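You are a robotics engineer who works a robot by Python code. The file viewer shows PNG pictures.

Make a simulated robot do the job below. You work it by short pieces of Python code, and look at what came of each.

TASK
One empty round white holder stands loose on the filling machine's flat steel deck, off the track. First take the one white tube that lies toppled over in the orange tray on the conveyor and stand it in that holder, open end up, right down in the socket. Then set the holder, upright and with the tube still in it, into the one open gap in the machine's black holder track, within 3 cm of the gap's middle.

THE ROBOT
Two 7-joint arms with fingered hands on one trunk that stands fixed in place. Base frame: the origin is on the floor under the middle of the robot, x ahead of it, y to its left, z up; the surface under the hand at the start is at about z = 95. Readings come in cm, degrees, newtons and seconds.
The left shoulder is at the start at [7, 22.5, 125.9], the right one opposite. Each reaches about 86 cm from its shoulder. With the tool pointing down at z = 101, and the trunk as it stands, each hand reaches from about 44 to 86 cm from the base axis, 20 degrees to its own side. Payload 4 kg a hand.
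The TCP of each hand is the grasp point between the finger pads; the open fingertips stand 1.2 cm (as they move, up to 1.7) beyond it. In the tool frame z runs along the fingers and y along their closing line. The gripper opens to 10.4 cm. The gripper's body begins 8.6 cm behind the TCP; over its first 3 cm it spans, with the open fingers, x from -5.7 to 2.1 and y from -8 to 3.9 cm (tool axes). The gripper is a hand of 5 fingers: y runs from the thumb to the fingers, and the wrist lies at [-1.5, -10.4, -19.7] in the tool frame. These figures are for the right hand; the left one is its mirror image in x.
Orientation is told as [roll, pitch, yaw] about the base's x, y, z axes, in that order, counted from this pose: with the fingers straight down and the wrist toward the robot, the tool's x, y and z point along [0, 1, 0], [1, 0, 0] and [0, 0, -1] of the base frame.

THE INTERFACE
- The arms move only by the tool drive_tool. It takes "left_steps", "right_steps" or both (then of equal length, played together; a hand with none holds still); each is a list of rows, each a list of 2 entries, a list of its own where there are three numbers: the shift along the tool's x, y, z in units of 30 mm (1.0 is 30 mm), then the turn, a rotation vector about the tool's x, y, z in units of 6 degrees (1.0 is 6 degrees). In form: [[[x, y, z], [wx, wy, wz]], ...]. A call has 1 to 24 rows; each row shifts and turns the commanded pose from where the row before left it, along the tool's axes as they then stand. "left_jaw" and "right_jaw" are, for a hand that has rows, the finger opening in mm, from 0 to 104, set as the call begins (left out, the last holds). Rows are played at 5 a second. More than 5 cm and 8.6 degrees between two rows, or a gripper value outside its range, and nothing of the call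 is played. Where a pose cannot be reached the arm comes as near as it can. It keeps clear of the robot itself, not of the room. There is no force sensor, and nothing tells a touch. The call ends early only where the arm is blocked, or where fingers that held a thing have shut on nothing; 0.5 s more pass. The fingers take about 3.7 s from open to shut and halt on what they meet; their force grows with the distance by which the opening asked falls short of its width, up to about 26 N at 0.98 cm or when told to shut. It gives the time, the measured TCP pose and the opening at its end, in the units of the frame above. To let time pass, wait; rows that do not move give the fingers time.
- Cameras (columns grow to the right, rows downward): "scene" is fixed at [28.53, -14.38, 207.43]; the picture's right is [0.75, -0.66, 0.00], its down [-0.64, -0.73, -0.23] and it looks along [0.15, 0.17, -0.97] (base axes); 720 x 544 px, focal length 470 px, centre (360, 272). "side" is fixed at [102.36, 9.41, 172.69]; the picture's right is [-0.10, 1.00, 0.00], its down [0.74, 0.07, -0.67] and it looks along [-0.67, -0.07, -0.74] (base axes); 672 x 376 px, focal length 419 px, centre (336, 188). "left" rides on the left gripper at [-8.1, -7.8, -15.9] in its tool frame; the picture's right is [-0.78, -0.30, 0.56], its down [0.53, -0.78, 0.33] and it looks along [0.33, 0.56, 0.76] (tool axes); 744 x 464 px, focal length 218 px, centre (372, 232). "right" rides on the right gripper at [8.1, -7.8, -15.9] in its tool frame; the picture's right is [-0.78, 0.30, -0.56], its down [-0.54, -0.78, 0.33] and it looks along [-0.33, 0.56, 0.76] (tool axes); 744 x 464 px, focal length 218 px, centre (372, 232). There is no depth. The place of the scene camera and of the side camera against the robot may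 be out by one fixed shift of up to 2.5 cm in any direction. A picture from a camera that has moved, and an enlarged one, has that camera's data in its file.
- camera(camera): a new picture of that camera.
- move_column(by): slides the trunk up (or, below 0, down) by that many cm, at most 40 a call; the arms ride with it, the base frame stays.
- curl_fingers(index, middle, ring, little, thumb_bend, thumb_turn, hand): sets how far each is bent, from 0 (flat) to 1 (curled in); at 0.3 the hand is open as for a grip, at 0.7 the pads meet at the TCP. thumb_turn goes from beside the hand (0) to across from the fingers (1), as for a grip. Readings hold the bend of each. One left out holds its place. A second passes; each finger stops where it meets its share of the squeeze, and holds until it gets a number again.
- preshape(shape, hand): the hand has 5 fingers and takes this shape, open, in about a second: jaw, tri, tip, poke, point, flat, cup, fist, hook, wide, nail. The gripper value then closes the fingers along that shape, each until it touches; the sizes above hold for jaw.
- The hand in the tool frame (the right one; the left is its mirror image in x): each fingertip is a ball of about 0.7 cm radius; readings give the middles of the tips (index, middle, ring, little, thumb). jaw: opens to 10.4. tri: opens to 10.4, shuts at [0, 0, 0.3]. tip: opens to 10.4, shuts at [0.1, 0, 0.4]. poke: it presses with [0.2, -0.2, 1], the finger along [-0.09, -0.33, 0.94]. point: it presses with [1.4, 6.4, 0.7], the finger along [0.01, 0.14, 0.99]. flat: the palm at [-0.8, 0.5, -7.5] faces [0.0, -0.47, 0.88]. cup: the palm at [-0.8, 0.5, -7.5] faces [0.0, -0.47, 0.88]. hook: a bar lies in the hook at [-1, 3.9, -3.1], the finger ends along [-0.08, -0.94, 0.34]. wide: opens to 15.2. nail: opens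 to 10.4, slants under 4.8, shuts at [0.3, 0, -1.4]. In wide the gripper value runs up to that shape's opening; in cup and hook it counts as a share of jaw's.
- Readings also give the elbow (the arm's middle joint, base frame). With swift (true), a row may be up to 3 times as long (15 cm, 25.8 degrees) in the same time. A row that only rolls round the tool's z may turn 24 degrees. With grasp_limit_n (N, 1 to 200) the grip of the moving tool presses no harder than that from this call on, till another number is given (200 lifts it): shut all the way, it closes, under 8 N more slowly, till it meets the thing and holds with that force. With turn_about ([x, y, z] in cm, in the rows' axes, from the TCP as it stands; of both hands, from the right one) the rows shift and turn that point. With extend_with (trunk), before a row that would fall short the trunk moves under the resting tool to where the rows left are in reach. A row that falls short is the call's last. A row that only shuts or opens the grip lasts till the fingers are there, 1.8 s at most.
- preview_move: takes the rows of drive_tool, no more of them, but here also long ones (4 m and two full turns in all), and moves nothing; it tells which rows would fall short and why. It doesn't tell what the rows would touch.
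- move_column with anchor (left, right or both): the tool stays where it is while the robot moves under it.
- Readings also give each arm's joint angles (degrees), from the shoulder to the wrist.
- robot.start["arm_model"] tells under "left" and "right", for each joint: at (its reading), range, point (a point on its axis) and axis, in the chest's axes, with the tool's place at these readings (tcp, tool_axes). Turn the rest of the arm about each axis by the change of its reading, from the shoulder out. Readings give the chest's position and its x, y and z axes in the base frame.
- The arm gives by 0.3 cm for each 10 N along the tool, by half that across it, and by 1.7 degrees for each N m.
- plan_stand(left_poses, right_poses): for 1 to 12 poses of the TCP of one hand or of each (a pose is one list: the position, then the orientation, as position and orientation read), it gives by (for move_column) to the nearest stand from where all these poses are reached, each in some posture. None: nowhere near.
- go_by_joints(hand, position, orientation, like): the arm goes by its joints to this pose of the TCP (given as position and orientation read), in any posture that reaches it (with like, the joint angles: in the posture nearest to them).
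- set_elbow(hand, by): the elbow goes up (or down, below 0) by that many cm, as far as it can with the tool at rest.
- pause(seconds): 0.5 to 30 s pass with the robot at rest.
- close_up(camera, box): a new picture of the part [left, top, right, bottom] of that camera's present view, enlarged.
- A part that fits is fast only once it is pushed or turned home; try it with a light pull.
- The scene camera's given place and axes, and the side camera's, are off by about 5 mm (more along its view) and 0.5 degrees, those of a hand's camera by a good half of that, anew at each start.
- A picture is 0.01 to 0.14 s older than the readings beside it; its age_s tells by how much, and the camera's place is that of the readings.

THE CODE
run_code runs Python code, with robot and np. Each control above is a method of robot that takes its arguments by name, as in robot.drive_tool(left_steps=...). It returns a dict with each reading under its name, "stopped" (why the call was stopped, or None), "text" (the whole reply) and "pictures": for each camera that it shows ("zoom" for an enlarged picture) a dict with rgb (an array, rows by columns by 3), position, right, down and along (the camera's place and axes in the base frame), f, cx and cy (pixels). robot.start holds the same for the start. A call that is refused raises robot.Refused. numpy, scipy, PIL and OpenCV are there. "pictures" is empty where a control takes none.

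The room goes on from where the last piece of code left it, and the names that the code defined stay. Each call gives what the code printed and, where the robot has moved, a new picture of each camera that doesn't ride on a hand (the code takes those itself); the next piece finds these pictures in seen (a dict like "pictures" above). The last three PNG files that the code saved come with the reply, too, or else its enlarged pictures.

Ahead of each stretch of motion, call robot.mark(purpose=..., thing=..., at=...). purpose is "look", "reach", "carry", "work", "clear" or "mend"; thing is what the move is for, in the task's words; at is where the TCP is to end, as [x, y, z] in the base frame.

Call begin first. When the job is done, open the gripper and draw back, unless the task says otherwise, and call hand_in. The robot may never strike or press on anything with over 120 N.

Request:
begin()

```text
The code runs in /workdir/runs/start0.
time: 0.0
left_position: [50.65, 12.36, 121.57]
left_orientation: [0.0, 0.0, 0.0]
left_grip_width: 10.34
left_shape: jaw
left_bend: [0.3, 0.3, 0.3, 0.3, 0.3, 0.97]
left_fingertips: [[-0.61, 5.79, 0.34], [1.14, 5.89, 0.43], [2.83, 6.02, -0.01], [4.24, 5.71, -1.85], [0.01, -5.89, 0.19]]
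left_joint angles: [95.6, 38.8, -66.9, 115.4, -111.1, 101.8, -110.6]
left_elbow: [33.79, 41.63, 129.12]
right_position: [52.81, -28.28, 123.9]
right_orientation: [0.0, 0.0, 0.0]
right_grip_width: 10.37
right_shape: jaw
right_bend: [0.3, 0.3, 0.3, 0.3, 0.3, 0.97]
right_fingertips: [[0.58, 5.74, 0.24], [-1.01, 5.93, 0.46], [-2.77, 5.98, -0.03], [-4.27, 5.75, -1.87], [0.03, -5.87, 0.26]]
right_joint angles: [82.1, 55.2, -45.2, 109.4, -111.0, 102.5, -137.9]
right_elbow: [26.95, -48.77, 124.78]
trunk travel left (down, up): [-75.4, 18.6]
chest position: [-0.04, -0.04, 125.93]
chest axes: [[1.0, 0.0, -0.0002], [0.0, 1.0, 0.0001], [0.0002, -0.0001, 1.0]]
at 0 s; pictures: scene, side
```

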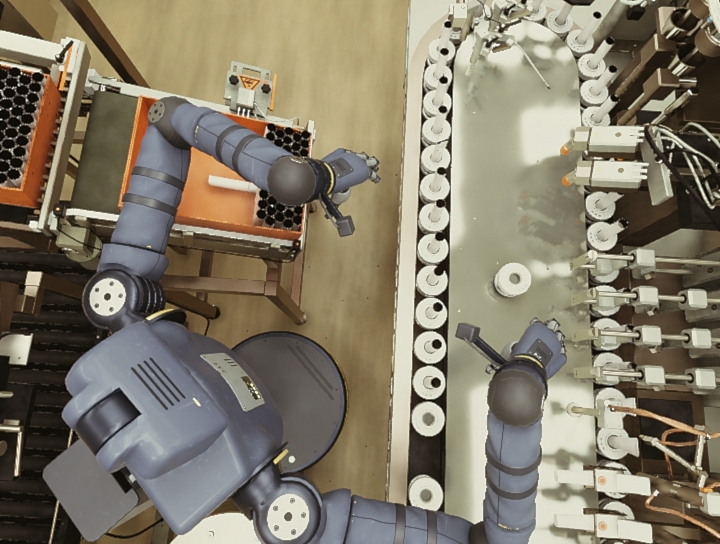

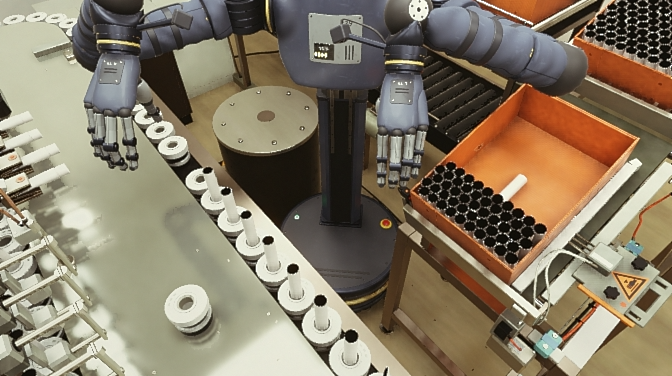

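```python
from PIL import Image
import json
print(robot.start.keys())
for k,v in robot.start['pictures'].items():
    print(k,{a:b for a,b in v.items() if a!='rgb'})
print(robot.start['arm_model'])
def save(p,name):
    Image.fromarray(np.asarray(p['rgb']).astype(np.uint8)).save(name)
z1=robot.close_up(camera='scene',box=[180,110,330,240])['pictures']['zoom']
z2=robot.close_up(camera='side',box=[440,140,580,240])['pictures']['zoom']
z3=robot.close_up(camera='scene',box=[390,380,490,520])['pictures']['zoom']
for z in (z1,z2,z3): print({a:b for a,b in z.items() if a!='rgb'}, z['rgb'].shape)
```

```text
dict_keys(['stopped', 'text', 'time', 'left_position', 'left_orientation', 'left_grip_width', 'left_shape', 'left_bend', 'left_fingertips', 'left_joint angles', 'left_elbow', 'right_position', 'right_orientation', 'right_grip_width', 'right_shape', 'right_bend', 'right_fingertips', 'right_joint angles', 'right_elbow', 'trunk travel left (down, up)', 'chest position', 'chest axes', 'pictures', 'arm_model'])
scene {'position': array([ 28.53, -14.38, 207.43]), 'right': array([ 0.7508, -0.6606,  0.    ]), 'down': array([-0.6428, -0.7306, -0.2303]), 'along': array([ 0.1521,  0.1729, -0.9731]), 'f': 469.7, 'cx': 360.0, 'cy': 272.0, 'age_s': 0.094}
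right {'position': array([ 45.05, -20.24, 139.88]), 'right': array([ 0.2968, -0.7758,  0.5568]), 'down': array([-0.7763, -0.5356, -0.3324]), 'along': array([ 0.5561, -0.3336, -0.7613]), 'f': 218.3, 'cx': 372.0, 'cy': 232.0, 'age_s': 0.095}
left {'position': array([ 42.88,   4.2 , 137.64]), 'right': array([-0.2963, -0.7761, -0.5566]), 'down': array([-0.7776,  0.5345, -0.3312]), 'along': array([ 0.5546,  0.3347, -0.7618]), 'f': 218.3, 'cx': 372.0, 'cy': 232.0, 'age_s': 0.11}
side {'position': array([102.36,   9.41, 172.69]), 'right': array([-0.0976,  0.9952,  0.    ]), 'down': array([ 0.7393,  0.0725, -0.6694]), 'along': array([-0.6662, -0.0654, -0.7429]), 'f': 418.8, 'cx': 336.0, 'cy': 188.0, 'age_s': 0.121}
{'left': {'at': [95.63, 38.83, -66.91, 115.36, -111.05, 101.82, -110.62], 'range': [[-66.0, 170.0], [-23.0, 147.0], [-147.0, 147.0], [2.0, 144.0], [-164.0, 164.0], [-115.0, 115.0], [-172.0, 172.0]], 'point': [[6.98, 15.51, 0.01], [6.98, 22.51, 0.01], [14.65, 28.71, 0.76], [33.63, 41.77, 3.43], [37.0, 33.2, 7.63], [40.2, 13.89, 15.45], [43.51, 13.89, 11.06]], 'axis': [[0.0, -1.0, 0.0001], [-0.0983, 0.0001, 0.9952], [-0.7752, -0.627, -0.0765], [0.3351, -0.3056, -0.8912], [-0.1519, 0.9161, -0.3712], [0.7474, 0.3522, 0.5634], [-0.602, 0.0001, 0.7985]], 'slides': [False, False, False, False, False, False, False], 'tcp': [50.64, 12.39, -4.27], 'tool_axes': [[0.0001, 1.0, -0.0001], [1.0, -0.0001, 0.0002], [0.0002, -0.0001, -1.0]]}, 'right': {'at': [82.08, 55.23, -45.17, 109.42, -111.02, 102.51, -137.92], 'range': [[-66.0, 170.0], [-23.0, 147.0], [-147.0, 147.0], [2.0, 144.0], [-164.0, 164.0], [-115.0, 115.0], [-172.0, 172.0]], 'point': [[6.98, -15.49, 0.01], [6.98, -22.49, 0.01], [12.57, -30.63, -0.77], [26.97, -48.79, -1.34], [32.92, -43.58, 4.96], [42.36, -29.78, 17.8], [45.67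, -29.77, 13.41]], 'axis': [[0.0, -1.0, 0.0001], [-0.1375, -0.0001, -0.9905], [0.5649, -0.8214, -0.0784], [-0.476, -0.402, 0.7822], [0.4478, 0.6547, 0.609], [-0.5358, 0.7418, -0.4034], [0.6019, 0.0004, -0.7986]], 'slides': [False, False, False, False, False, False, False], 'tcp': [52.81, -28.27, -1.92], 'tool_axes': [[-0.0007, 1.0, 0.0], [1.0, 0.0007, 0.0], [0.0, 0.0, -1.0]]}}
{'position': array([ 28.53, -14.38, 207.43]), 'right': array([ 0.7508, -0.6606,  0.    ]), 'down': array([-0.6428, -0.7306, -0.2303]), 'along': array([ 0.1521,  0.1729, -0.9731]), 'f': 1965.4, 'cx': 799.4, 'cy': 677.9, 'age_s': 0.094} (544, 720, 3)
{'position': array([102.36,   9.41, 172.69]), 'right': array([-0.0976,  0.9952,  0.    ]), 'down': array([ 0.7393,  0.0725, -0.6694]), 'along': array([-0.6662, -0.0654, -0.7429]), 'f': 1574.8, 'cx': -318.2, 'cy': 180.5, 'age_s': 0.121} (376, 672, 3)
{'position': array([ 28.53, -14.38, 207.43]), 'right': array([ 0.7508, -0.6606,  0.    ]), 'down': array([-0.6428, -0.7306, -0.2303]), 'along': array([ 0.1521,  0.1729, -0.9731]), 'f': 1825.0, 'cx': 49.1, 'cy': -419.7, 'age_s': 0.094} (544, 720, 3)
at 0 s; pictures: 002_zoom.png, 003_zoom.png, 004_zoom.png
```

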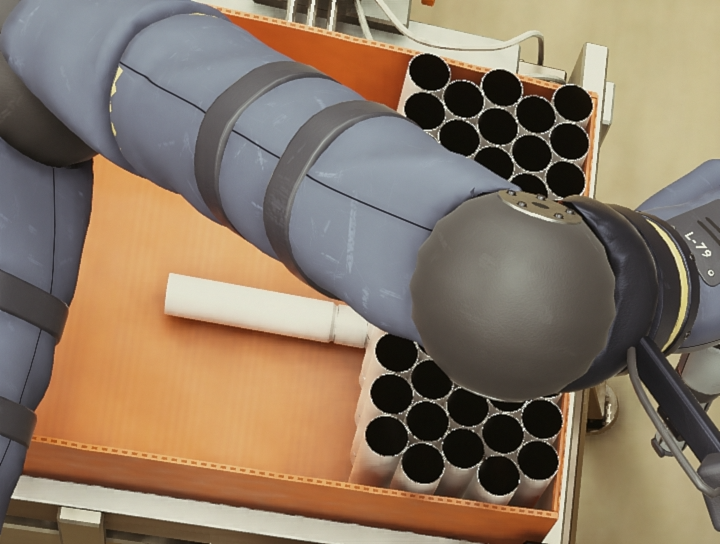

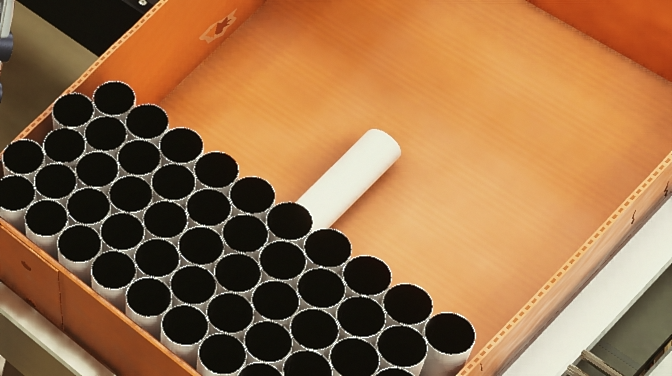

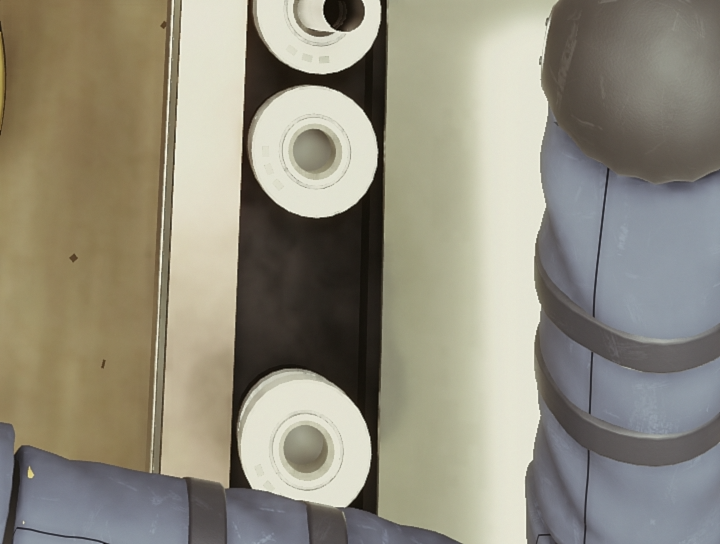

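```python
z4=robot.close_up(camera='scene',box=[470,245,560,315])['pictures']['zoom']
z5=robot.close_up(camera='side',box=[135,270,255,350])['pictures']['zoom']
z6=robot.close_up(camera='side',box=[110,90,290,230])['pictures']['zoom']
for z in (z4,z5,z6): print({a:b for a,b in z.items() if a!='rgb'}, z['rgb'].shape)
```

```text
{'position': array([ 28.53, -14.38, 207.43]), 'right': array([ 0.7508, -0.6606,  0.    ]), 'down': array([-0.6428, -0.7306, -0.2303]), 'along': array([ 0.1521,  0.1729, -0.9731]), 'f': 3650.0, 'cx': -844.6, 'cy': 209.8, 'age_s': 0.094} (544, 720, 3)
{'position': array([102.36,   9.41, 172.69]), 'right': array([-0.0976,  0.9952,  0.    ]), 'down': array([ 0.7393,  0.0725, -0.6694]), 'along': array([-0.6662, -0.0654, -0.7429]), 'f': 1968.5, 'cx': 998.7, 'cy': -385.4, 'age_s': 0.121} (376, 672, 3)
{'position': array([102.36,   9.41, 172.69]), 'right': array([-0.0976,  0.9952,  0.    ]), 'down': array([ 0.7393,  0.0725, -0.6694]), 'along': array([-0.6662, -0.0654, -0.7429]), 'f': 1124.9, 'cx': 701.3, 'cy': 263.2, 'age_s': 0.121} (376, 672, 3)
at 0 s; pictures: 005_zoom.png, 006_zoom.png, 007_zoom.png
```

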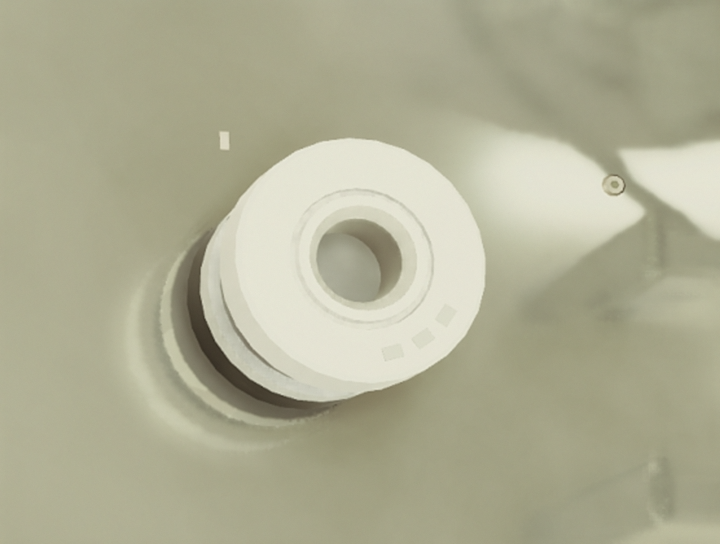

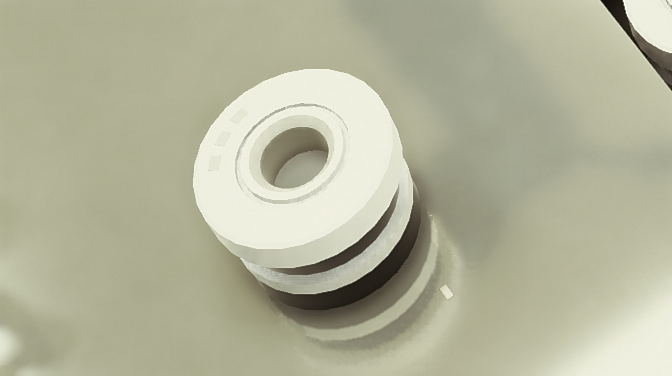

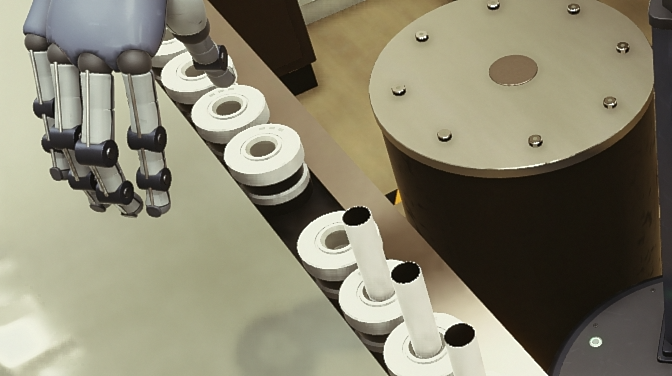

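```python
L0=robot.camera(camera='left')['pictures']['left']; R0=robot.camera(camera='right')['pictures']['right']
save(L0,'L0.png'); save(R0,'R0.png')
z7=robot.close_up(camera='scene',box=[195,160,275,210])['pictures']['zoom']; save(z7,'z7.png')
print({a:b for a,b in z7.items() if a!='rgb'})
```

```text
{'position': array([ 28.53, -14.38, 207.43]), 'right': array([ 0.7508, -0.6606,  0.    ]), 'down': array([-0.6428, -0.7306, -0.2303]), 'along': array([ 0.1521,  0.1729, -0.9731]), 'f': 4227.0, 'cx': 1485.0, 'cy': 1055.0, 'age_s': 0.094}
at 0 s; pictures: L0.png, R0.png, z7.png
```

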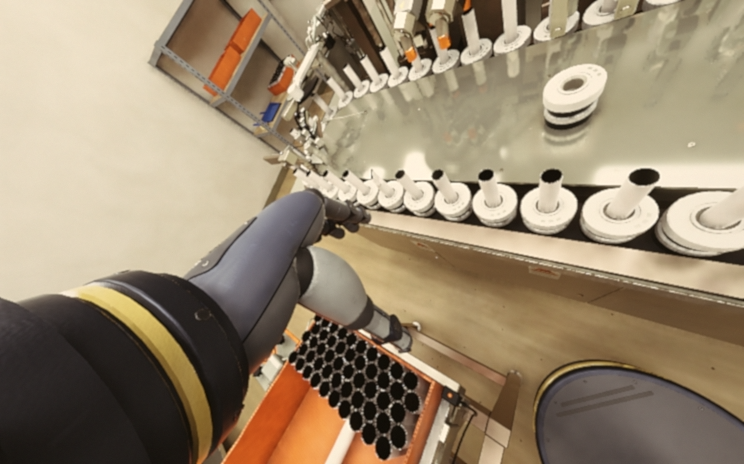

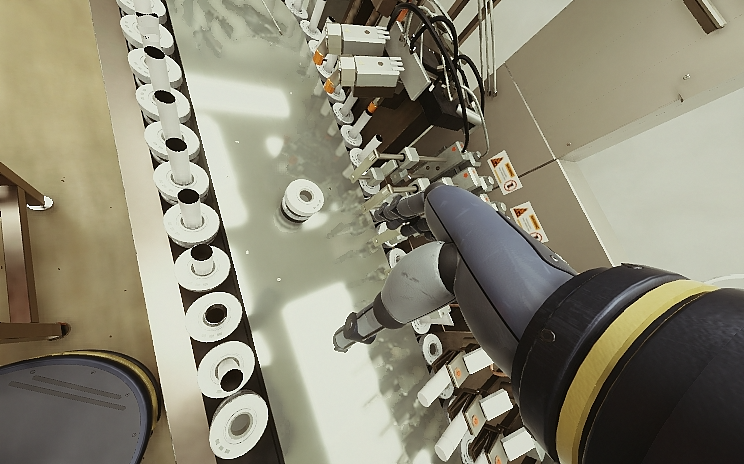

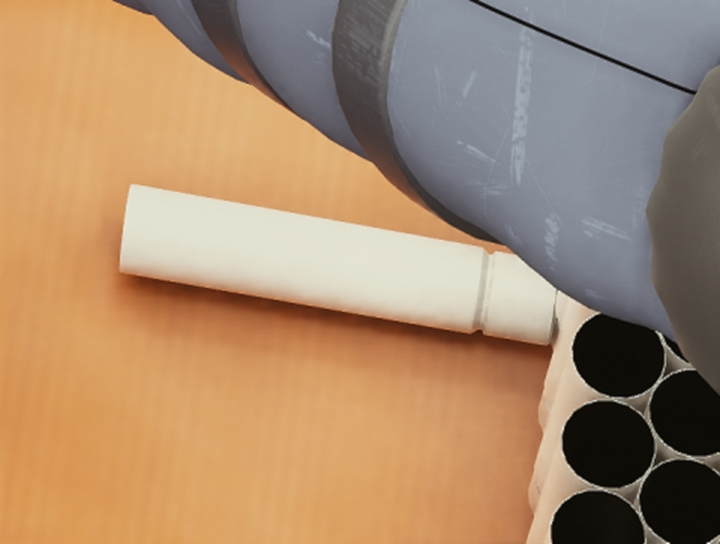

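```python
def ray(p,u,v):
    d=p['along']+p['right']*(u-p['cx'])/p['f']+p['down']*(v-p['cy'])/p['f']
    return np.array(p['position'],float),d/np.linalg.norm(d)
def proj(p,X):
    d=np.asarray(X,float)-p['position']; z=d@p['along']
    return np.stack([p['cx']+p['f']*(d@p['right'])/z,p['cy']+p['f']*(d@p['down'])/z],-1)
def tri(*rays):
    A=np.zeros((3,3));b=np.zeros(3)
    for o,d in rays:
        M=np.eye(3)-np.outer(d,d);A+=M;b+=M@o
    X=np.linalg.solve(A,b)
    return X,[round(float(np.linalg.norm(np.cross(X-o,d))),2) for o,d in rays]
def onz(p,u,v,z):
    o,d=ray(p,u,v);return o+d*(z-o[2])/d[2]
np.set_printoptions(precision=2,suppress=True,linewidth=150)
zl=robot.close_up(camera='left',box=[520,55,630,135])['pictures']['zoom']
zr=robot.close_up(camera='right',box=[250,165,350,235])['pictures']['zoom']
zl2=robot.close_up(camera='left',box=[260,310,480,464])['pictures']['zoom']
print(tri(ray(z4,360,260),ray(z5,293,156)))
```

```text
(array([ 70.31, -20.45, 103.38]), [0.21, 0.21])
at 0 s; pictures: 011_zoom.png, 012_zoom.png, 013_zoom.png
```

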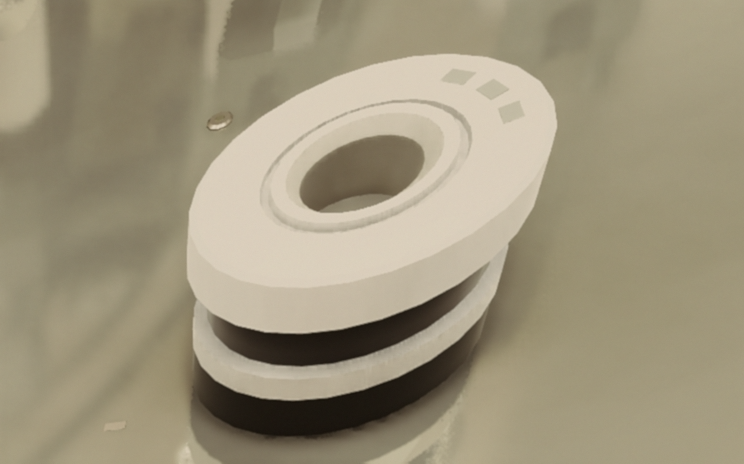

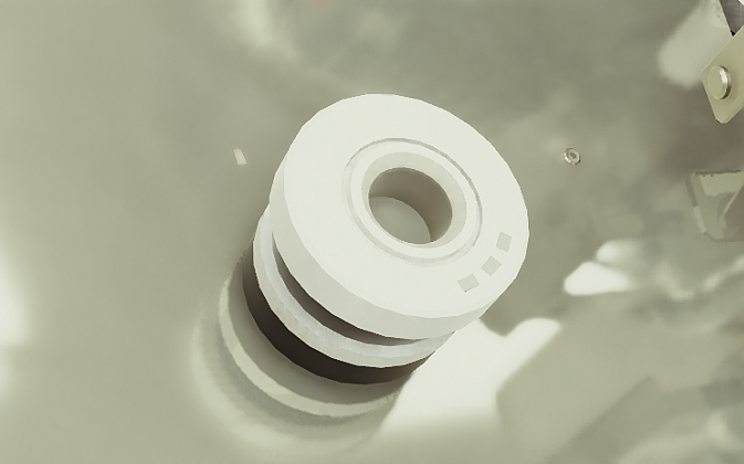

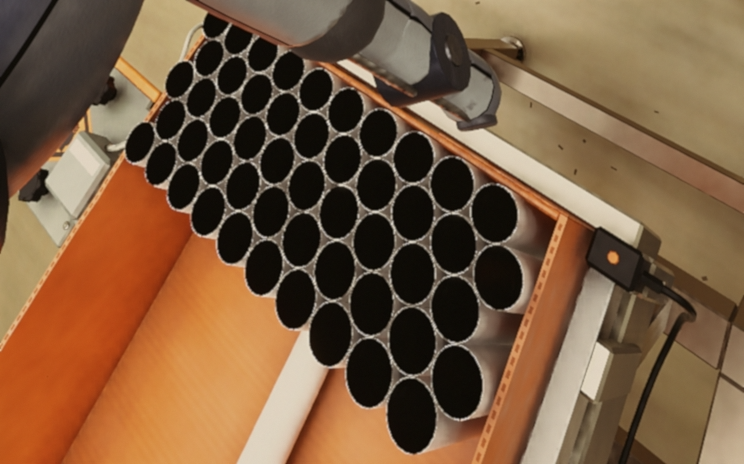

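```python
F={'mid':[(423,338),(222,138),(492,89),(490,266)],
'a':[(446,315),(214,163),(458,76),(504,241)],
'b':[(392,353),(238,115),(511,112),(468,283)],
'chip':[(224,141),(446,292),(115,426),(240,156)],
'ctr':[(364,257),(292,153),(367,166),(412,201)],
'screw':[(613,184),None,(219,121),(571,156)]}
for k,v in F.items():
    h=tri(ray(zl,*v[2]),ray(zr,*v[3]))
    f=tri(ray(z4,*v[0]),ray(z5,*v[1])) if v[1] else None
    print(k,h,f, (h[0]-f[0]) if f else '')
```

```text
mid (array([ 69.87, -23.52, 102.57]), [0.25, 0.25]) (array([ 69.94, -23.28, 103.59]), [0.23, 0.23]) [-0.07 -0.23 -1.03]
a (array([ 70.87, -23.48, 102.59]), [0.27, 0.27]) (array([ 70.95, -23.25, 103.55]), [0.22, 0.22]) [-0.08 -0.23 -0.96]
b (array([ 68.95, -23.24, 102.53]), [0.25, 0.25]) (array([ 68.95, -23.01, 103.6 ]), [0.24, 0.24]) [-0.   -0.23 -1.06]
chip (array([ 72.18, -15.61,  96.32]), [0.26, 0.26]) (array([ 72.4 , -15.31,  96.96]), [0.18, 0.18]) [-0.21 -0.3  -0.64]
ctr (array([ 70.06, -20.66, 102.76]), [0.29, 0.29]) (array([ 70.33, -20.43, 103.67]), [0.19, 0.19]) [-0.28 -0.23 -0.91]
screw (array([ 80.11, -24.47,  96.39]), [0.29, 0.29]) None
at 0 s; pictures: none, as the robot has not moved
```

```python
G={'c1':[(386,437),(114,98),(412,414)],'c2':[(422,463),(72,110),(458,381)],'c3':[(429,73),(450,333),(140,143)],'c4':[(498,474),(22,157),(499,278)],'c5':[(391,394),(147,121),(368,372)],'c6':[(397,353),(181,145),(331,333)]}
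for k,v in G.items():
    print(k,tri(ray(z1,*v[0]),ray(z2,*v[1])),tri(ray(z1,*v[0]),ray(z2,*v[1]),ray(zl2,*v[2])))
print('open end',tri(ray(z7,125,228),ray(z2,381,147)))
z8=robot.close_up(camera='side',box=[400,70,660,300])['pictures']['zoom']
z9=robot.close_up(camera='scene',box=[100,70,330,260])['pictures']['zoom']
z10=robot.close_up(camera='side',box=[470,160,560,215])['pictures']['zoom']
```

```text
c1 (array([ 36.15,  27.75, 108.58]), [0.13, 0.13]) (array([ 36.23,  27.5 , 107.8 ]), [0.41, 0.81, 1.16])
c2 (array([ 36.73,  25.5 , 107.99]), [0.05, 0.05]) (array([ 36.81,  25.2 , 107.3 ]), [0.48, 0.71, 1.14])
c3 (array([ 51.4 ,  43.13, 108.49]), [0.2, 0.2]) (array([ 51.44,  43.12, 107.41]), [0.37, 0.92, 1.17])
c4 (array([ 39.52,  22.76, 106.74]), [0.01, 0.01]) (array([ 39.58,  22.41, 106.19]), [0.51, 0.59, 1.05])
c5 (array([ 37.87,  29.45, 108.62]), [0.12, 0.12]) (array([ 37.93,  29.23, 107.81]), [0.42, 0.79, 1.14])
c6 (array([ 39.58,  31.12, 108.6 ]), [0.15, 0.15]) (array([ 39.61,  30.92, 107.73]), [0.4, 0.84, 1.16])
open end (array([ 32.63,  45.39, 102.59]), [0.07, 0.07])
at 0 s; pictures: 014_zoom.png, 015_zoom.png, 016_zoom.png
```

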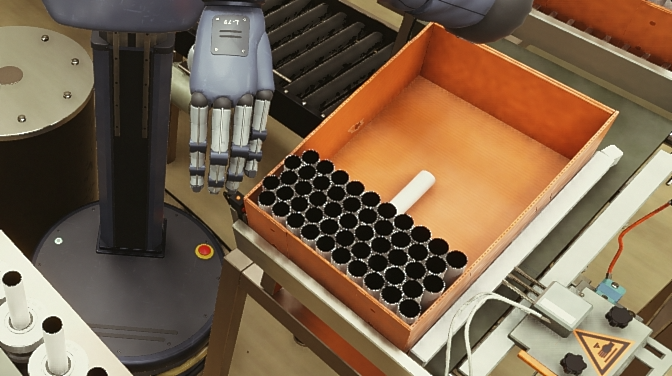

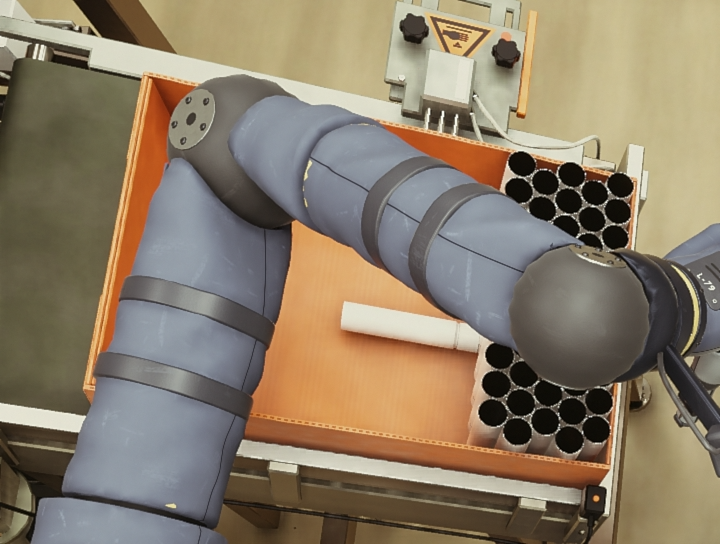

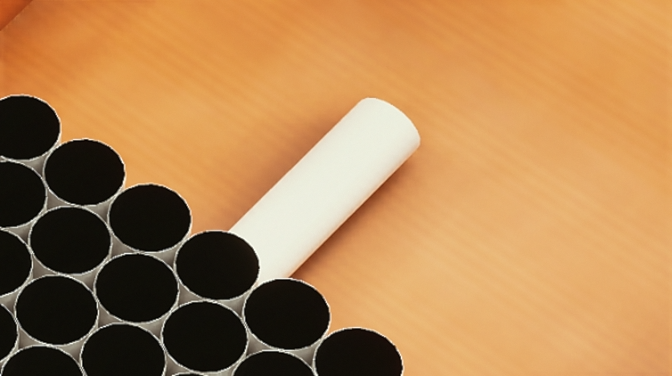

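```python
C={'R':((145,74),(617,112)),'F':((84,388),(432,22)),'L':((611,466),(245,197)),'N':((636,174),(411,331))}
CC={}
for k,v in C.items():
    CC[k]=tri(ray(z9,*v[0]),ray(z8,*v[1])); print(k,CC[k]); CC[k]=CC[k][0]
e1=(CC['R']-CC['N']+CC['F']-CC['L'])/2; e2=(CC['N']-CC['L']+CC['R']-CC['F'])/2
print(e1,np.linalg.norm(e1),e2,np.linalg.norm(e2), np.degrees(np.arcsin(e1[2]/np.linalg.norm(e1))),np.degrees(np.arctan2(e1[1],e1[0])))
def plane(p,a,b):
    o,d1=ray(p,*a);_,d2=ray(p,*b);n=np.cross(d1,d2);return o,n/np.linalg.norm(n)
pl=[plane(z7,(131,184),(483,246)),plane(z7,(120,273),(472,333)),plane(z10,(361,101),(229,231)),plane(z10,(419,146),(290,277))]
n1=pl[0][1]+pl[1][1];n2=pl[2][1]+pl[3][1];n1/=np.linalg.norm(n1);n2/=np.linalg.norm(n2)
ax=np.cross(n1,n2);print('angle',np.degrees(np.arcsin(np.linalg.norm(ax))));ax/=np.linalg.norm(ax);print(ax,np.degrees(np.arcsin(ax[2])),np.degrees(np.arctan2(ax[1],ax[0])))
def onplane(r,o,n):
    return r[0]+r[1]*((o-r[0])@n)/(r[1]@n)
Po=onplane(ray(z7,125.5,228.5),pl[2][0],n2);Pc=onplane(ray(z7,555,302),pl[2][0],n2);Pn=onplane(ray(z7,478,290),pl[2][0],n2)
print(Po,Pn,Pc,np.linalg.norm(Po-Pc),np.linalg.norm(Po-Pn))
print([ (Po-o)@n for o,n in pl],[ (Pn-o)@n for o,n in pl])
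```

```text
R (array([ 32.8 ,  63.59, 116.48]), [0.28, 0.28])
F (array([ 14.69,  45.29, 116.28]), [0.02, 0.02])
L (array([ 40.78,  19.54, 104.93]), [0.1, 0.1])
N (array([ 59.  ,  38.05, 104.53]), [0.05, 0.05])
[-26.15  25.64  11.66] 38.43335522307659 [18.16 18.4  -0.1 ] 25.859231629473694 17.657321578043693 135.56176105955552
angle 36.72233715249426
[-0.68  0.67  0.31] 17.828787207627542 135.29515271426052
[ 32.64  45.37 102.45] [38.9  39.16 99.6 ] [40.33 37.77 99.02] 11.340555419102005 9.266138018474425
[np.float64(1.1854942091441945), np.float64(-1.1889028381507414), np.float64(-1.1768306020150245), np.float64(1.1768306020150654)] [np.float64(1.1976513039785464), np.float64(-1.1789446163976105), np.float64(-1.2195990145401618), np.float64(1.2195990145401596)]
at 0 s; pictures: none, as the robot has not moved
```

```python
z11=robot.close_up(camera='scene',box=[380,220,640,440])['pictures']['zoom']
z12=robot.close_up(camera='side',box=[160,150,400,376])['pictures']['zoom']
z13=robot.close_up(camera='side',box=[350,125,450,205])['pictures']['zoom']
print('nbr1',tri(ray(z3,315,152),ray(z6,338,238)),'nbr2',tri(ray(z3,306,449),ray(z6,262,147)))
print('tube1',tri(ray(z3,343,12),ray(z6,356,216)))
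```

```text
nbr1 (array([ 34.93, -30.59,  97.38]), [0.19, 0.19]) nbr2 (array([ 23.74, -41.81,  97.54]), [0.25, 0.25])
tube1 (array([ 40.49, -25.02, 106.47]), [0.21, 0.21])
at 0 s; pictures: 017_zoom.png, 018_zoom.png, 019_zoom.png
```

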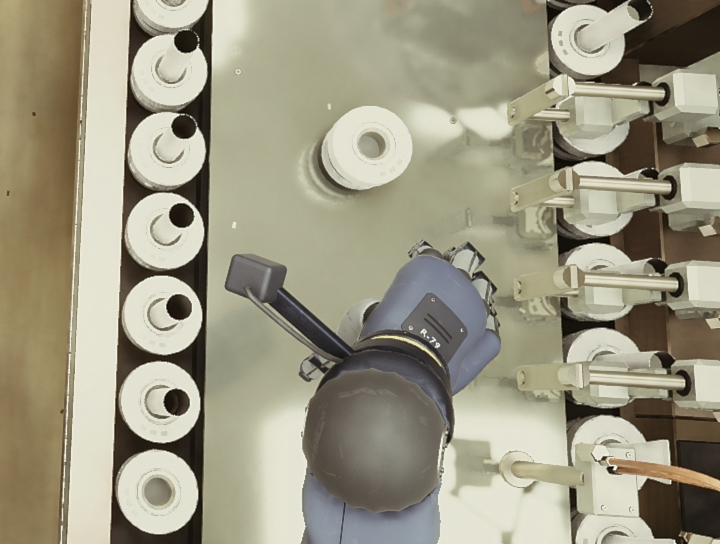

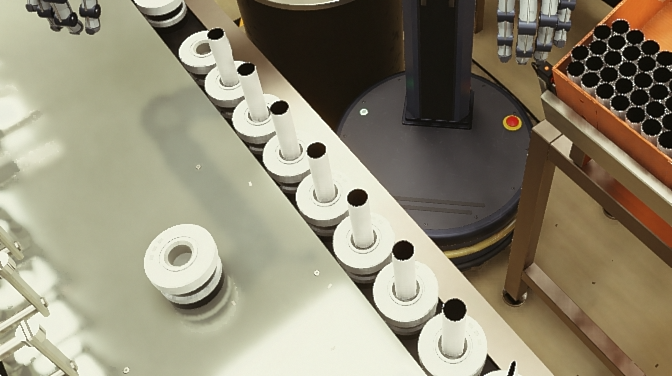

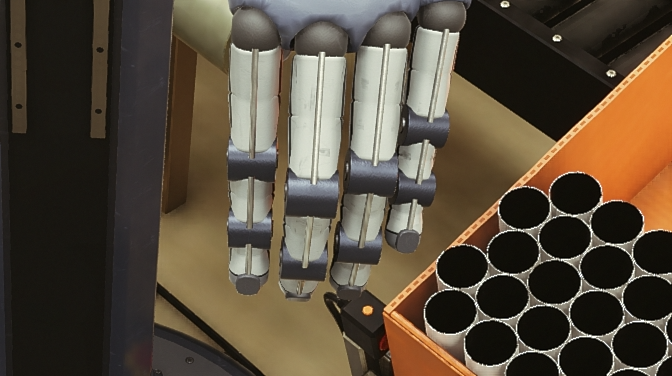

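```python
a=robot.close_up(camera='right',box=[320,170,480,360])['pictures']['zoom']
b=robot.close_up(camera='left',box=[290,180,420,360])['pictures']['zoom']
c=robot.close_up(camera='scene',box=[260,130,400,250])['pictures']['zoom']
```

```text
at 0 s; pictures: 020_zoom.png, 021_zoom.png, 022_zoom.png
```

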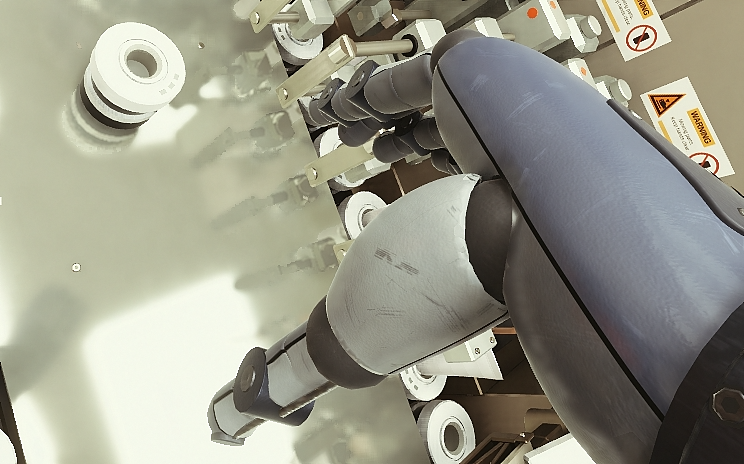

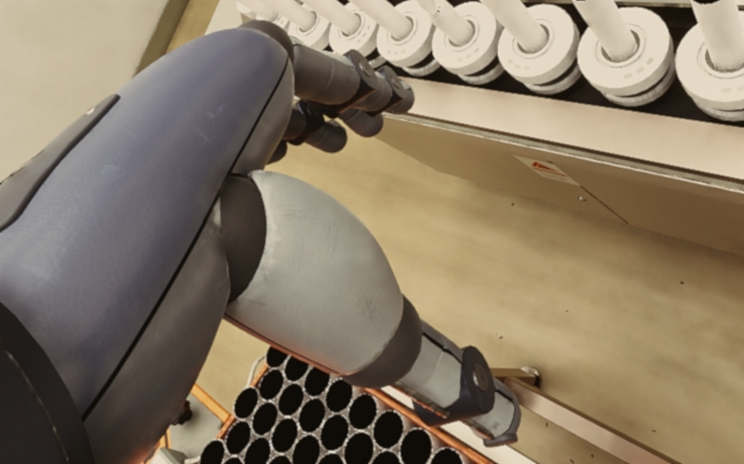

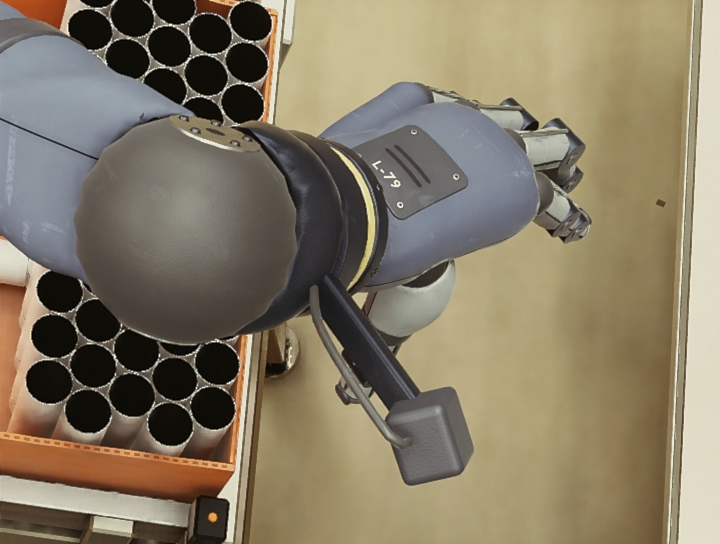

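```python
zr3=robot.close_up(camera='right',box=[130,320,330,464])['pictures']['zoom']
zl3=robot.close_up(camera='left',box=[500,150,744,320])['pictures']['zoom']
z14=robot.close_up(camera='side',box=[140,125,250,200])['pictures']['zoom']
```

```text
at 0 s; pictures: 023_zoom.png, 024_zoom.png, 025_zoom.png
```

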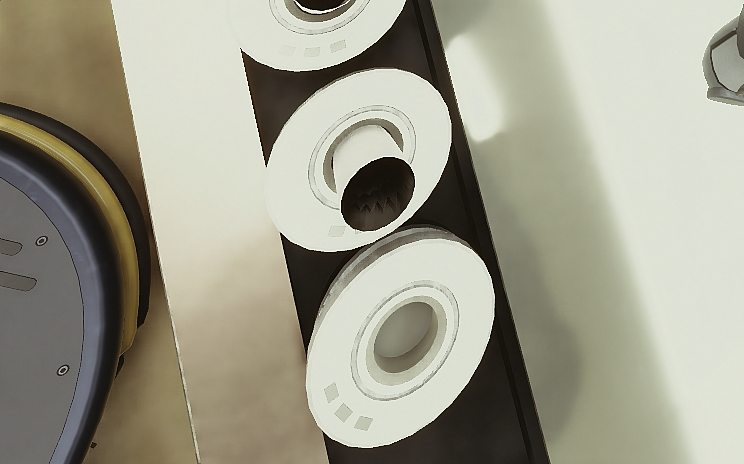

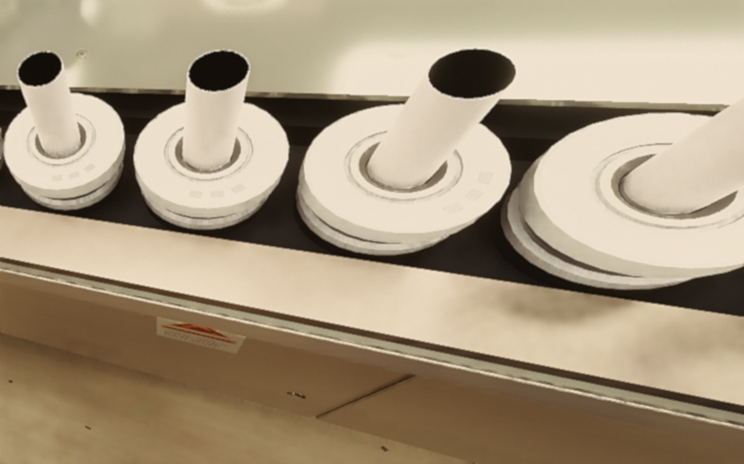

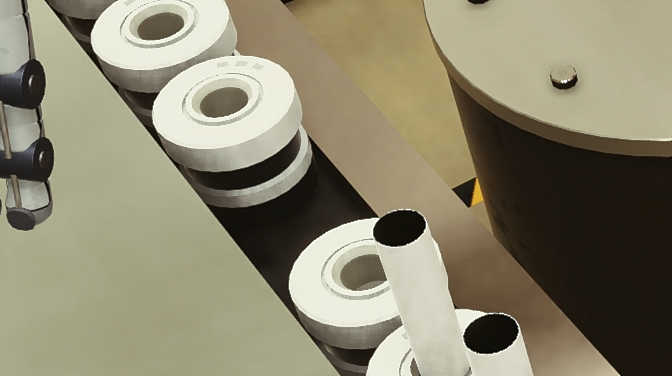

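```python
from scipy.optimize import least_squares
from scipy.spatial.transform import Rotation as Rot
OBS=[]
for k,v in F.items():
    OBS.append([(c,p,uv) for c,p,uv in zip(['scene','side','left','right'],[z4,z5,zl,zr],v) if uv])
for k,v in G.items():
    OBS.append(list(zip(['scene','side','left'],[z1,z2,zl2],v)))
for k,v in C.items():
    OBS.append(list(zip(['scene','side'],[z9,z8],v)))
OBS.append([('scene',z3,(315,152)),('side',z14,(364,270)),('right',zr3,(406,340))])
OBS.append([('scene',z3,(306,449)),('side',z14,(223,99))])
OBS.append([('scene',z11,(176,401)),('side',z14,(399,227)),('right',zr3,(378,193))])
OBS.append([('scene',z11,(181,215)),('side',z12,(280,107)),('left',zl3,(472,73))])
OBS.append([('scene',z11,(183,126)),('side',z12,(317,150)),('left',zl3,(219,71))])
OBS.append([('scene',z11,(186,41)),('side',z12,(358,197)),('left',zl3,(40,69))])
names=list(F)+list(G)+list(C)+['n1','n2','t1','t3','t4','t5']
cams=['scene','side','left','right']
def adj(p,c,x):
    i=cams.index(c);t=x[3+6*i:6+6*i].copy();w=x[6+6*i:9+6*i]
    M=np.stack([p['right'],p['down'],p['along']],1)
    q=dict(p);M2=M@Rot.from_rotvec(np.radians(w)).as_matrix()
    q['position']=p['position']+M@t+(x[:3] if i<2 else 0)
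    q['right'],q['down'],q['along']=M2.T
    return q
sig=np.array([1.3]*3+[.3,.3,.5,.3,.3,.3]*2+[.18,.18,.25,.18,.18,.18]*2)
X0=np.array([tri(*[ray(p,*uv) for c,p,uv in o])[0] for o in OBS])
def res(x):
    r=list(x[:27]/sig);P=x[27:].reshape(-1,3)
    for o,X in zip(OBS,P):
        for c,p,uv in o: r+=list((proj(adj(p,c,x),X)-uv)/1.5)
    return np.array(r)
s=least_squares(res,np.r_[np.zeros(27),X0.ravel()],loss='soft_l1',f_scale=2)
cal=s.x[:27];print(cal[:3]);print(cal[3:].reshape(4,6));print('rms',np.sqrt(np.mean(s.fun[27:]**2)),np.abs(s.fun[27:]).max())
PT=dict(zip(names,s.x[27:].reshape(-1,3)))
for k in PT:print(k,PT[k])
td=PT['t5']-PT['t1'];td[2]=0;td/=np.linalg.norm(td);tn=np.array([td[1],-td[0],0]);print('track dir',td,np.degrees(np.arctan2(td[1],td[0])))
gap=(PT['n1']+PT['n2'])/2;print('gap',gap)
Ls={'deck':[((386,0),(378,510)),((48,0),(338,376)),((0,87),(730,100)),((430,0),(551,464))],
'rin':[((248,0),(231,487)),((312,140),(378,216)),((0,206),(744,322)),((242,50),(329,464))],
'rout':[((181,0),(161,472)),((281,0),(620,376)),((0,257),(744,402)),((112,0),(197,464))]}
for k,v in Ls.items():
    A=[];b=[]
    for c,p,(u1,u2) in zip(cams,[z3,z14,zl3,zr3],v):
        o,n=plane(adj(p,c,cal),u1,u2);A.append([n@tn,n[2]]);b.append(n@(o-(gap+td*(30 if c=='left' else 8))))
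    A=np.array(A);b=np.array(b);x=np.linalg.lstsq(A,b,rcond=None)[0];print(k,x,A@x-b)
```

```text
[ 0.11 -0.69 -1.75]
[[ 0.09 -0.05 -0.26  0.08  0.05 -0.07]
 [ 0.01  0.06  0.61  0.02  0.03  0.06]
 [-0.22 -0.05 -0.19 -0.01 -0.1  -0.19]
 [-0.05  0.14  0.28 -0.14  0.09  0.08]]
rms 0.43283863048370547 1.9159664097361049
mid [ 70.15 -23.74 102.32]
a [ 71.15 -23.7  102.33]
b [ 69.19 -23.45 102.31]
chip [ 72.59 -15.81  95.85]
ctr [ 70.49 -20.93 102.37]
screw [ 80.64 -24.76  95.91]
c1 [ 36.54  27.   106.98]
c2 [ 37.07  24.76 106.37]
c3 [ 51.69  42.26 107.02]
c4 [ 39.81  22.04 105.14]
c5 [ 38.23  28.7  107.06]
c6 [ 39.92  30.35 107.02]
R [ 33.05  62.76 114.76]
F [ 14.92  44.7  114.47]
L [ 41.13  18.79 103.38]
N [ 59.28  37.2  103.24]
n1 [ 35.23 -31.15  95.73]
n2 [ 24.03 -42.33  95.89]
t1 [ 40.92 -25.48 105.04]
t3 [ 52.15 -14.12 105.06]
t4 [ 57.79  -8.46 105.03]
t5 [ 63.48  -2.8  105.04]
track dir [0.71 0.71 0.  ] 45.151086584615314
gap [ 29.63 -36.74  95.81]
deck [4.11 0.09] [-0.14 -0.06  0.07  0.02]
rin [-3.68 -5.25] [ 0.1   0.07 -0.08  0.05]
rout [-7.67 -4.91] [-0.04 -0.03  0.04 -0.03]
at 0 s; pictures: none, as the robot has not moved
```

```python
import cv2
H=PT['ctr'].copy()
A4,A5,Al,Ar=adj(z4,'scene',cal),adj(z5,'side',cal),adj(zl,'left',cal),adj(zr,'right',cal)
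def circ(c,r,n=np.array([0,0,1.]),k=90):
    n=np.array(n,float);a=np.cross(n,[1,0.1,0]);a/=np.linalg.norm(a);b=np.cross(n,a);t=np.linspace(0,2*np.pi,k)[:,None]
    return np.array(c)+r*(np.cos(t)*a+np.sin(t)*b)
def fitc(obs,r0,z0):
    def f(x):
        return [np.min(np.linalg.norm(proj(p,circ([H[0],H[1],x[1]],x[0],k=3000))-uv,axis=1)) for p,uv in obs]
    s=least_squares(f,[r0,z0],diff_step=1e-4);return s.x,np.round(s.fun,1)
print('top',fitc([(A4,(350,138)),(A4,(485,262)),(A5,(315,69)),(A5,(193,180)),(Al,(450,54)),(Al,(556,115)),(Ar,(378,94)),(Ar,(529,235))],3.7,102.3))
print('flange low',fitc([(Al,(285,333)),(A5,(275,268)),(Ar,(410,338)),(Al,(188,285))],3.7,100.5))
print('ring top',fitc([(Al,(290,378)),(Al,(193,322)),(Ar,(254,250))],3.7,98.5))
print('ring low',fitc([(Al,(290,400)),(A5,(300,293)),(Ar,(385,367)),(Al,(194,350))],3.7,97.5))
print('base low',fitc([(Al,(290,435)),(A5,(310,309)),(Ar,(365,383)),(Al,(196,390)),(Ar,(242,280))],3.6,96))
print('socket',fitc([(A4,(316,260)),(A4,(402,260)),(A4,(360,219)),(A4,(360,302)),(Al,(300,193)),(Al,(424,155)),(Al,(385,135)),(Ar,(369,198)),(Ar,(453,213)),(Ar,(405,167))],1.3,102))
print('chamfer',fitc([(A4,(309,260)),(A4,(417,258)),(A4,(362,204)),(Al,(400,113)),(Al,(443,138)),(Ar,(405,152)),(Ar,(467,210))],1.6,102.3))
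print('sockfloor',fitc([(A4,(381,275)),(A4,(340,233)),(Al,(375,194)),(A5,(315,150)),(Ar,(385,196))],1.3,100))
B7,B10=adj(z7,'scene',cal),adj(z10,'side',cal)
pl=[plane(B7,(131,184),(483,246)),plane(B7,(120,273),(472,333)),plane(B10,(361,101),(229,231)),plane(B10,(419,146),(290,277))]
n1=pl[0][1]+pl[1][1];n2=pl[2][1]+pl[3][1];n1/=np.linalg.norm(n1);n2/=np.linalg.norm(n2)
Po=onplane(ray(B7,125.5,228.5),pl[2][0],n2);Pc=onplane(ray(B7,555,302),pl[2][0],n2);Pn=onplane(ray(B7,478,290),pl[2][0],n2)
print(Po,Pn,Pc,np.linalg.norm(Po-Pc),np.linalg.norm(Po-Pn),np.cross(n1,n2)/np.linalg.norm(np.cross(n1,n2)))
Bl=adj(zl2,'left',cal)
for e in [((301,333),(237,463)),((329,369),(285,463))]:
    o,n=plane(Bl,*e);print((Po-o)@n,(Pn-o)@n)
```

```text
top (array([  3.61, 102.22]), array([1.7, 0.4, 1.2, 0.2, 0.5, 1.5, 1.1, 1.3]))
flange low (array([  3.72, 100.66]), array([0.8, 0.2, 2.9, 1.3]))
ring top (array([ 3.54, 98.65]), array([0.8, 1.9, 3. ]))
ring low (array([ 3.44, 97.71]), array([0.8, 0.6, 1.9, 1.2]))
base low (array([ 3.37, 96.12]), array([0.7, 0.2, 2.3, 1. , 0.1]))
socket (array([  1.24, 102.09]), array([0.4, 0.3, 0.4, 0.4, 1.6, 2.4, 0.7, 1. , 1.5, 1.4]))
chamfer (array([  1.56, 102.44]), array([0.5, 0.4, 2. , 0.5, 2.6, 1. , 1.1]))
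sockfloor (array([  1.3 , 100.11]), array([0.3, 0.1, 0.2, 1.3, 1.5]))
[ 32.93  44.57 101.15] [39.19 38.36 98.34] [40.62 36.97 97.77] 11.322009111928415 9.251404816718507 [-0.68  0.67  0.3 ]
-1.1982300065537816 -1.1145992552759132
1.1373875215778004 1.2133953068599792
at 0 s; pictures: none, as the robot has not moved
```

```python
AM=robot.start['arm_model'];CH=np.array(robot.start['chest position'])
def fk(h,q,dz=0):
    m=AM[h];R=np.eye(3);t=np.zeros(3);pts=[]
    for i in range(7):
        a=np.array(m['axis'][i]);p=np.array(m['point'][i]);pts.append(R@p+t)
        Ri=Rot.from_rotvec(a/np.linalg.norm(a)*np.radians(q[i]-m['at'][i])).as_matrix()
        t=R@(p-Ri@p)+t;R=R@Ri
    o=CH+[0,0,dz]
    return R@np.array(m['tcp'])+t+o,R@np.array(m['tool_axes']).T,np.array(pts)+o
def ik(h,P,Rm,q0,dz=0,w=0.002):
    rg=np.array(AM[h]['range'])
    def f(q):
        p,R,_=fk(h,q,dz);return np.r_[p-P,Rot.from_matrix(R@Rm.T).as_rotvec()*30,w*(q-q0)]
    s=least_squares(f,np.clip(q0,rg[:,0]+1.1,rg[:,1]-1.1),bounds=(rg[:,0]+1,rg[:,1]-1),max_nfev=60)
    return s.x,np.linalg.norm(s.fun[:6])
R00=np.array([[0,1,0],[1,0,0],[0,0,-1.]]).T
def rpy2R(o): return Rot.from_euler('xyz',o,degrees=True).as_matrix()@R00
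def R2rpy(R): return Rot.from_matrix(R@R00.T).as_euler('xyz',degrees=True)
def U(v): v=np.array(v,float);return v/np.linalg.norm(v)
sl=np.radians(17.5);ya=np.radians(135.3)
cdir=-np.array([np.cos(sl)*np.cos(ya),np.cos(sl)*np.sin(ya),np.sin(sl)])
lat=np.array([np.sin(ya),-np.cos(ya),0]);nrm=np.cross(cdir,lat);print(cdir,lat,nrm)
def Rgrasp(opt,th):
    th=np.radians(th);z=-nrm*np.cos(th)+cdir*np.sin(th);y=lat if opt=='A' else -lat
    return np.stack([np.cross(y,z),y,z],1)
def Rins(opt,th,az):
    th=np.radians(th);a=np.radians(az);hd=np.array([np.cos(a),np.sin(a),0]);z=hd*np.cos(th)+np.array([0,0,-1])*np.sin(th)
    y=np.cross([0,0,1],hd)*(1 if opt=='B' else -1)
    return np.stack([np.cross(y,z),y,z],1)
rng=np.random.default_rng(0)
def allik(h,P,Rm,n=12,dz=0):
    rg=np.array(AM[h]['range']);out=[]
    for i in range(n):
        q0=np.array(AM[h]['at']) if i==0 else rng.uniform(rg[:,0],rg[:,1])
        q,e=ik(h,P,Rm,q0,dz)
        if e<0.05: out.append(q)
    return out
Pg=Po+cdir*2.5
for opt,th in [('B',18),('B',30),('A',30)]:
    print(opt,th,R2rpy(Rgrasp(opt,th)))
    for q in allik('left',Pg,Rgrasp(opt,th)): print('  ',q.round(0),fk('left',q)[2][3])
```

```text
[ 0.68 -0.67 -0.3 ] [0.7  0.71 0.  ] [ 0.21 -0.21  0.95]
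B 18 [   0.5    0.  -134.7]
   [ 129.   79. -146.   97.  -53.   93.   55.] [ 13.73  54.64 129.39]
   [-57. 100.  42.  97. -55.  94.  56.] [ 13.46  54.78 128.42]
   [ 106.   -4.  118.   97. -127.  -92.  145.] [ 38.97  21.92 134.12]
   [126.  13. 141.  97.  27.  74. -14.] [ 33.68  30.99 143.41]
   [ 88. -10.  98.  97.  68. 109. -45.] [ 39.77  18.8  124.66]
   [  54.   82.  -60.   97.  117. -103. -118.] [ 12.49  54.94 123.12]
   [ 84. -10.  93.  97.  71. 114. -47.] [ 39.55  18.56 122.21]
   [-37. 135. -12.  97. -18.  71.  25.] [ 22.32  46.12 143.17]
B 30 [  12.5    0.  -134.7]
   [  3.  68.   7.  98. -71. 114.  59.] [  9.48  53.25 114.14]
   [114.   5. 125.  98.  50.  88. -41.] [ 37.28  27.25 138.18]
   [101.  -2. 111.  98.  62. 101. -50.] [ 39.53  23.41 131.43]
   [ -32.   93.   18.   98.  127.  -91. -133.] [  9.9   55.37 127.16]
   [ 124.   88. -135.   98.  -54.   93.   48.] [  9.68  55.42 126.07]
   [ 88.  -5.  99.  98.  71. 114. -56.] [ 39.96  21.58 124.69]
   [104.  -0. 114.  98.  60.  98. -48.] [ 39.19  24.09 133.  ]
   [  88.   -5.   99.   98. -109. -114.  124.] [ 39.96  21.58 124.69]
A 30 [-12.5   0.   45.3]
   [  84.  112. -102.  142. -142.   62.  -84.] [ -3.32  53.89 126.68]
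   [ -14.   26.   39.  142.   28. -102.   40.] [ 1.19 38.24 97.46]
   [164.  40. 141. 142.   1. -38. 171.] [ 15.24  44.77 148.89]
   [169.  45. 140. 142.   8. -38. 161.] [ 12.73  46.69 147.68]
   [151.  27. 141. 142. 163.  40.  20.] [ 22.51  38.4  150.37]
   [-65.  63.  55. 142.  40. -72.  83.] [ -4.98  52.54 119.13]
   [  24.  116.  -57.  142. -150.   48.  -60.] [  2.51  52.82 138.28]
   [-65.  63.  55. 142.  40. -72.  83.] [ -4.98  52.54 119.13]
   [  -2.  128.  -43.  142. -163.   40.  -34.] [  9.08  49.24 145.22]
   [-16. 140. -39. 142.   2. -38. 171.] [ 15.14  44.85 148.85]
   [ 121.   -3.  128.  142.  -38.  -62. -109.] [ 35.98  22.19 141.74]
   [ 64. 111. -87. 142.  37. -58. 102.] [ -1.94  54.   130.36]
at 0 s; pictures: none, as the robot has not moved
```

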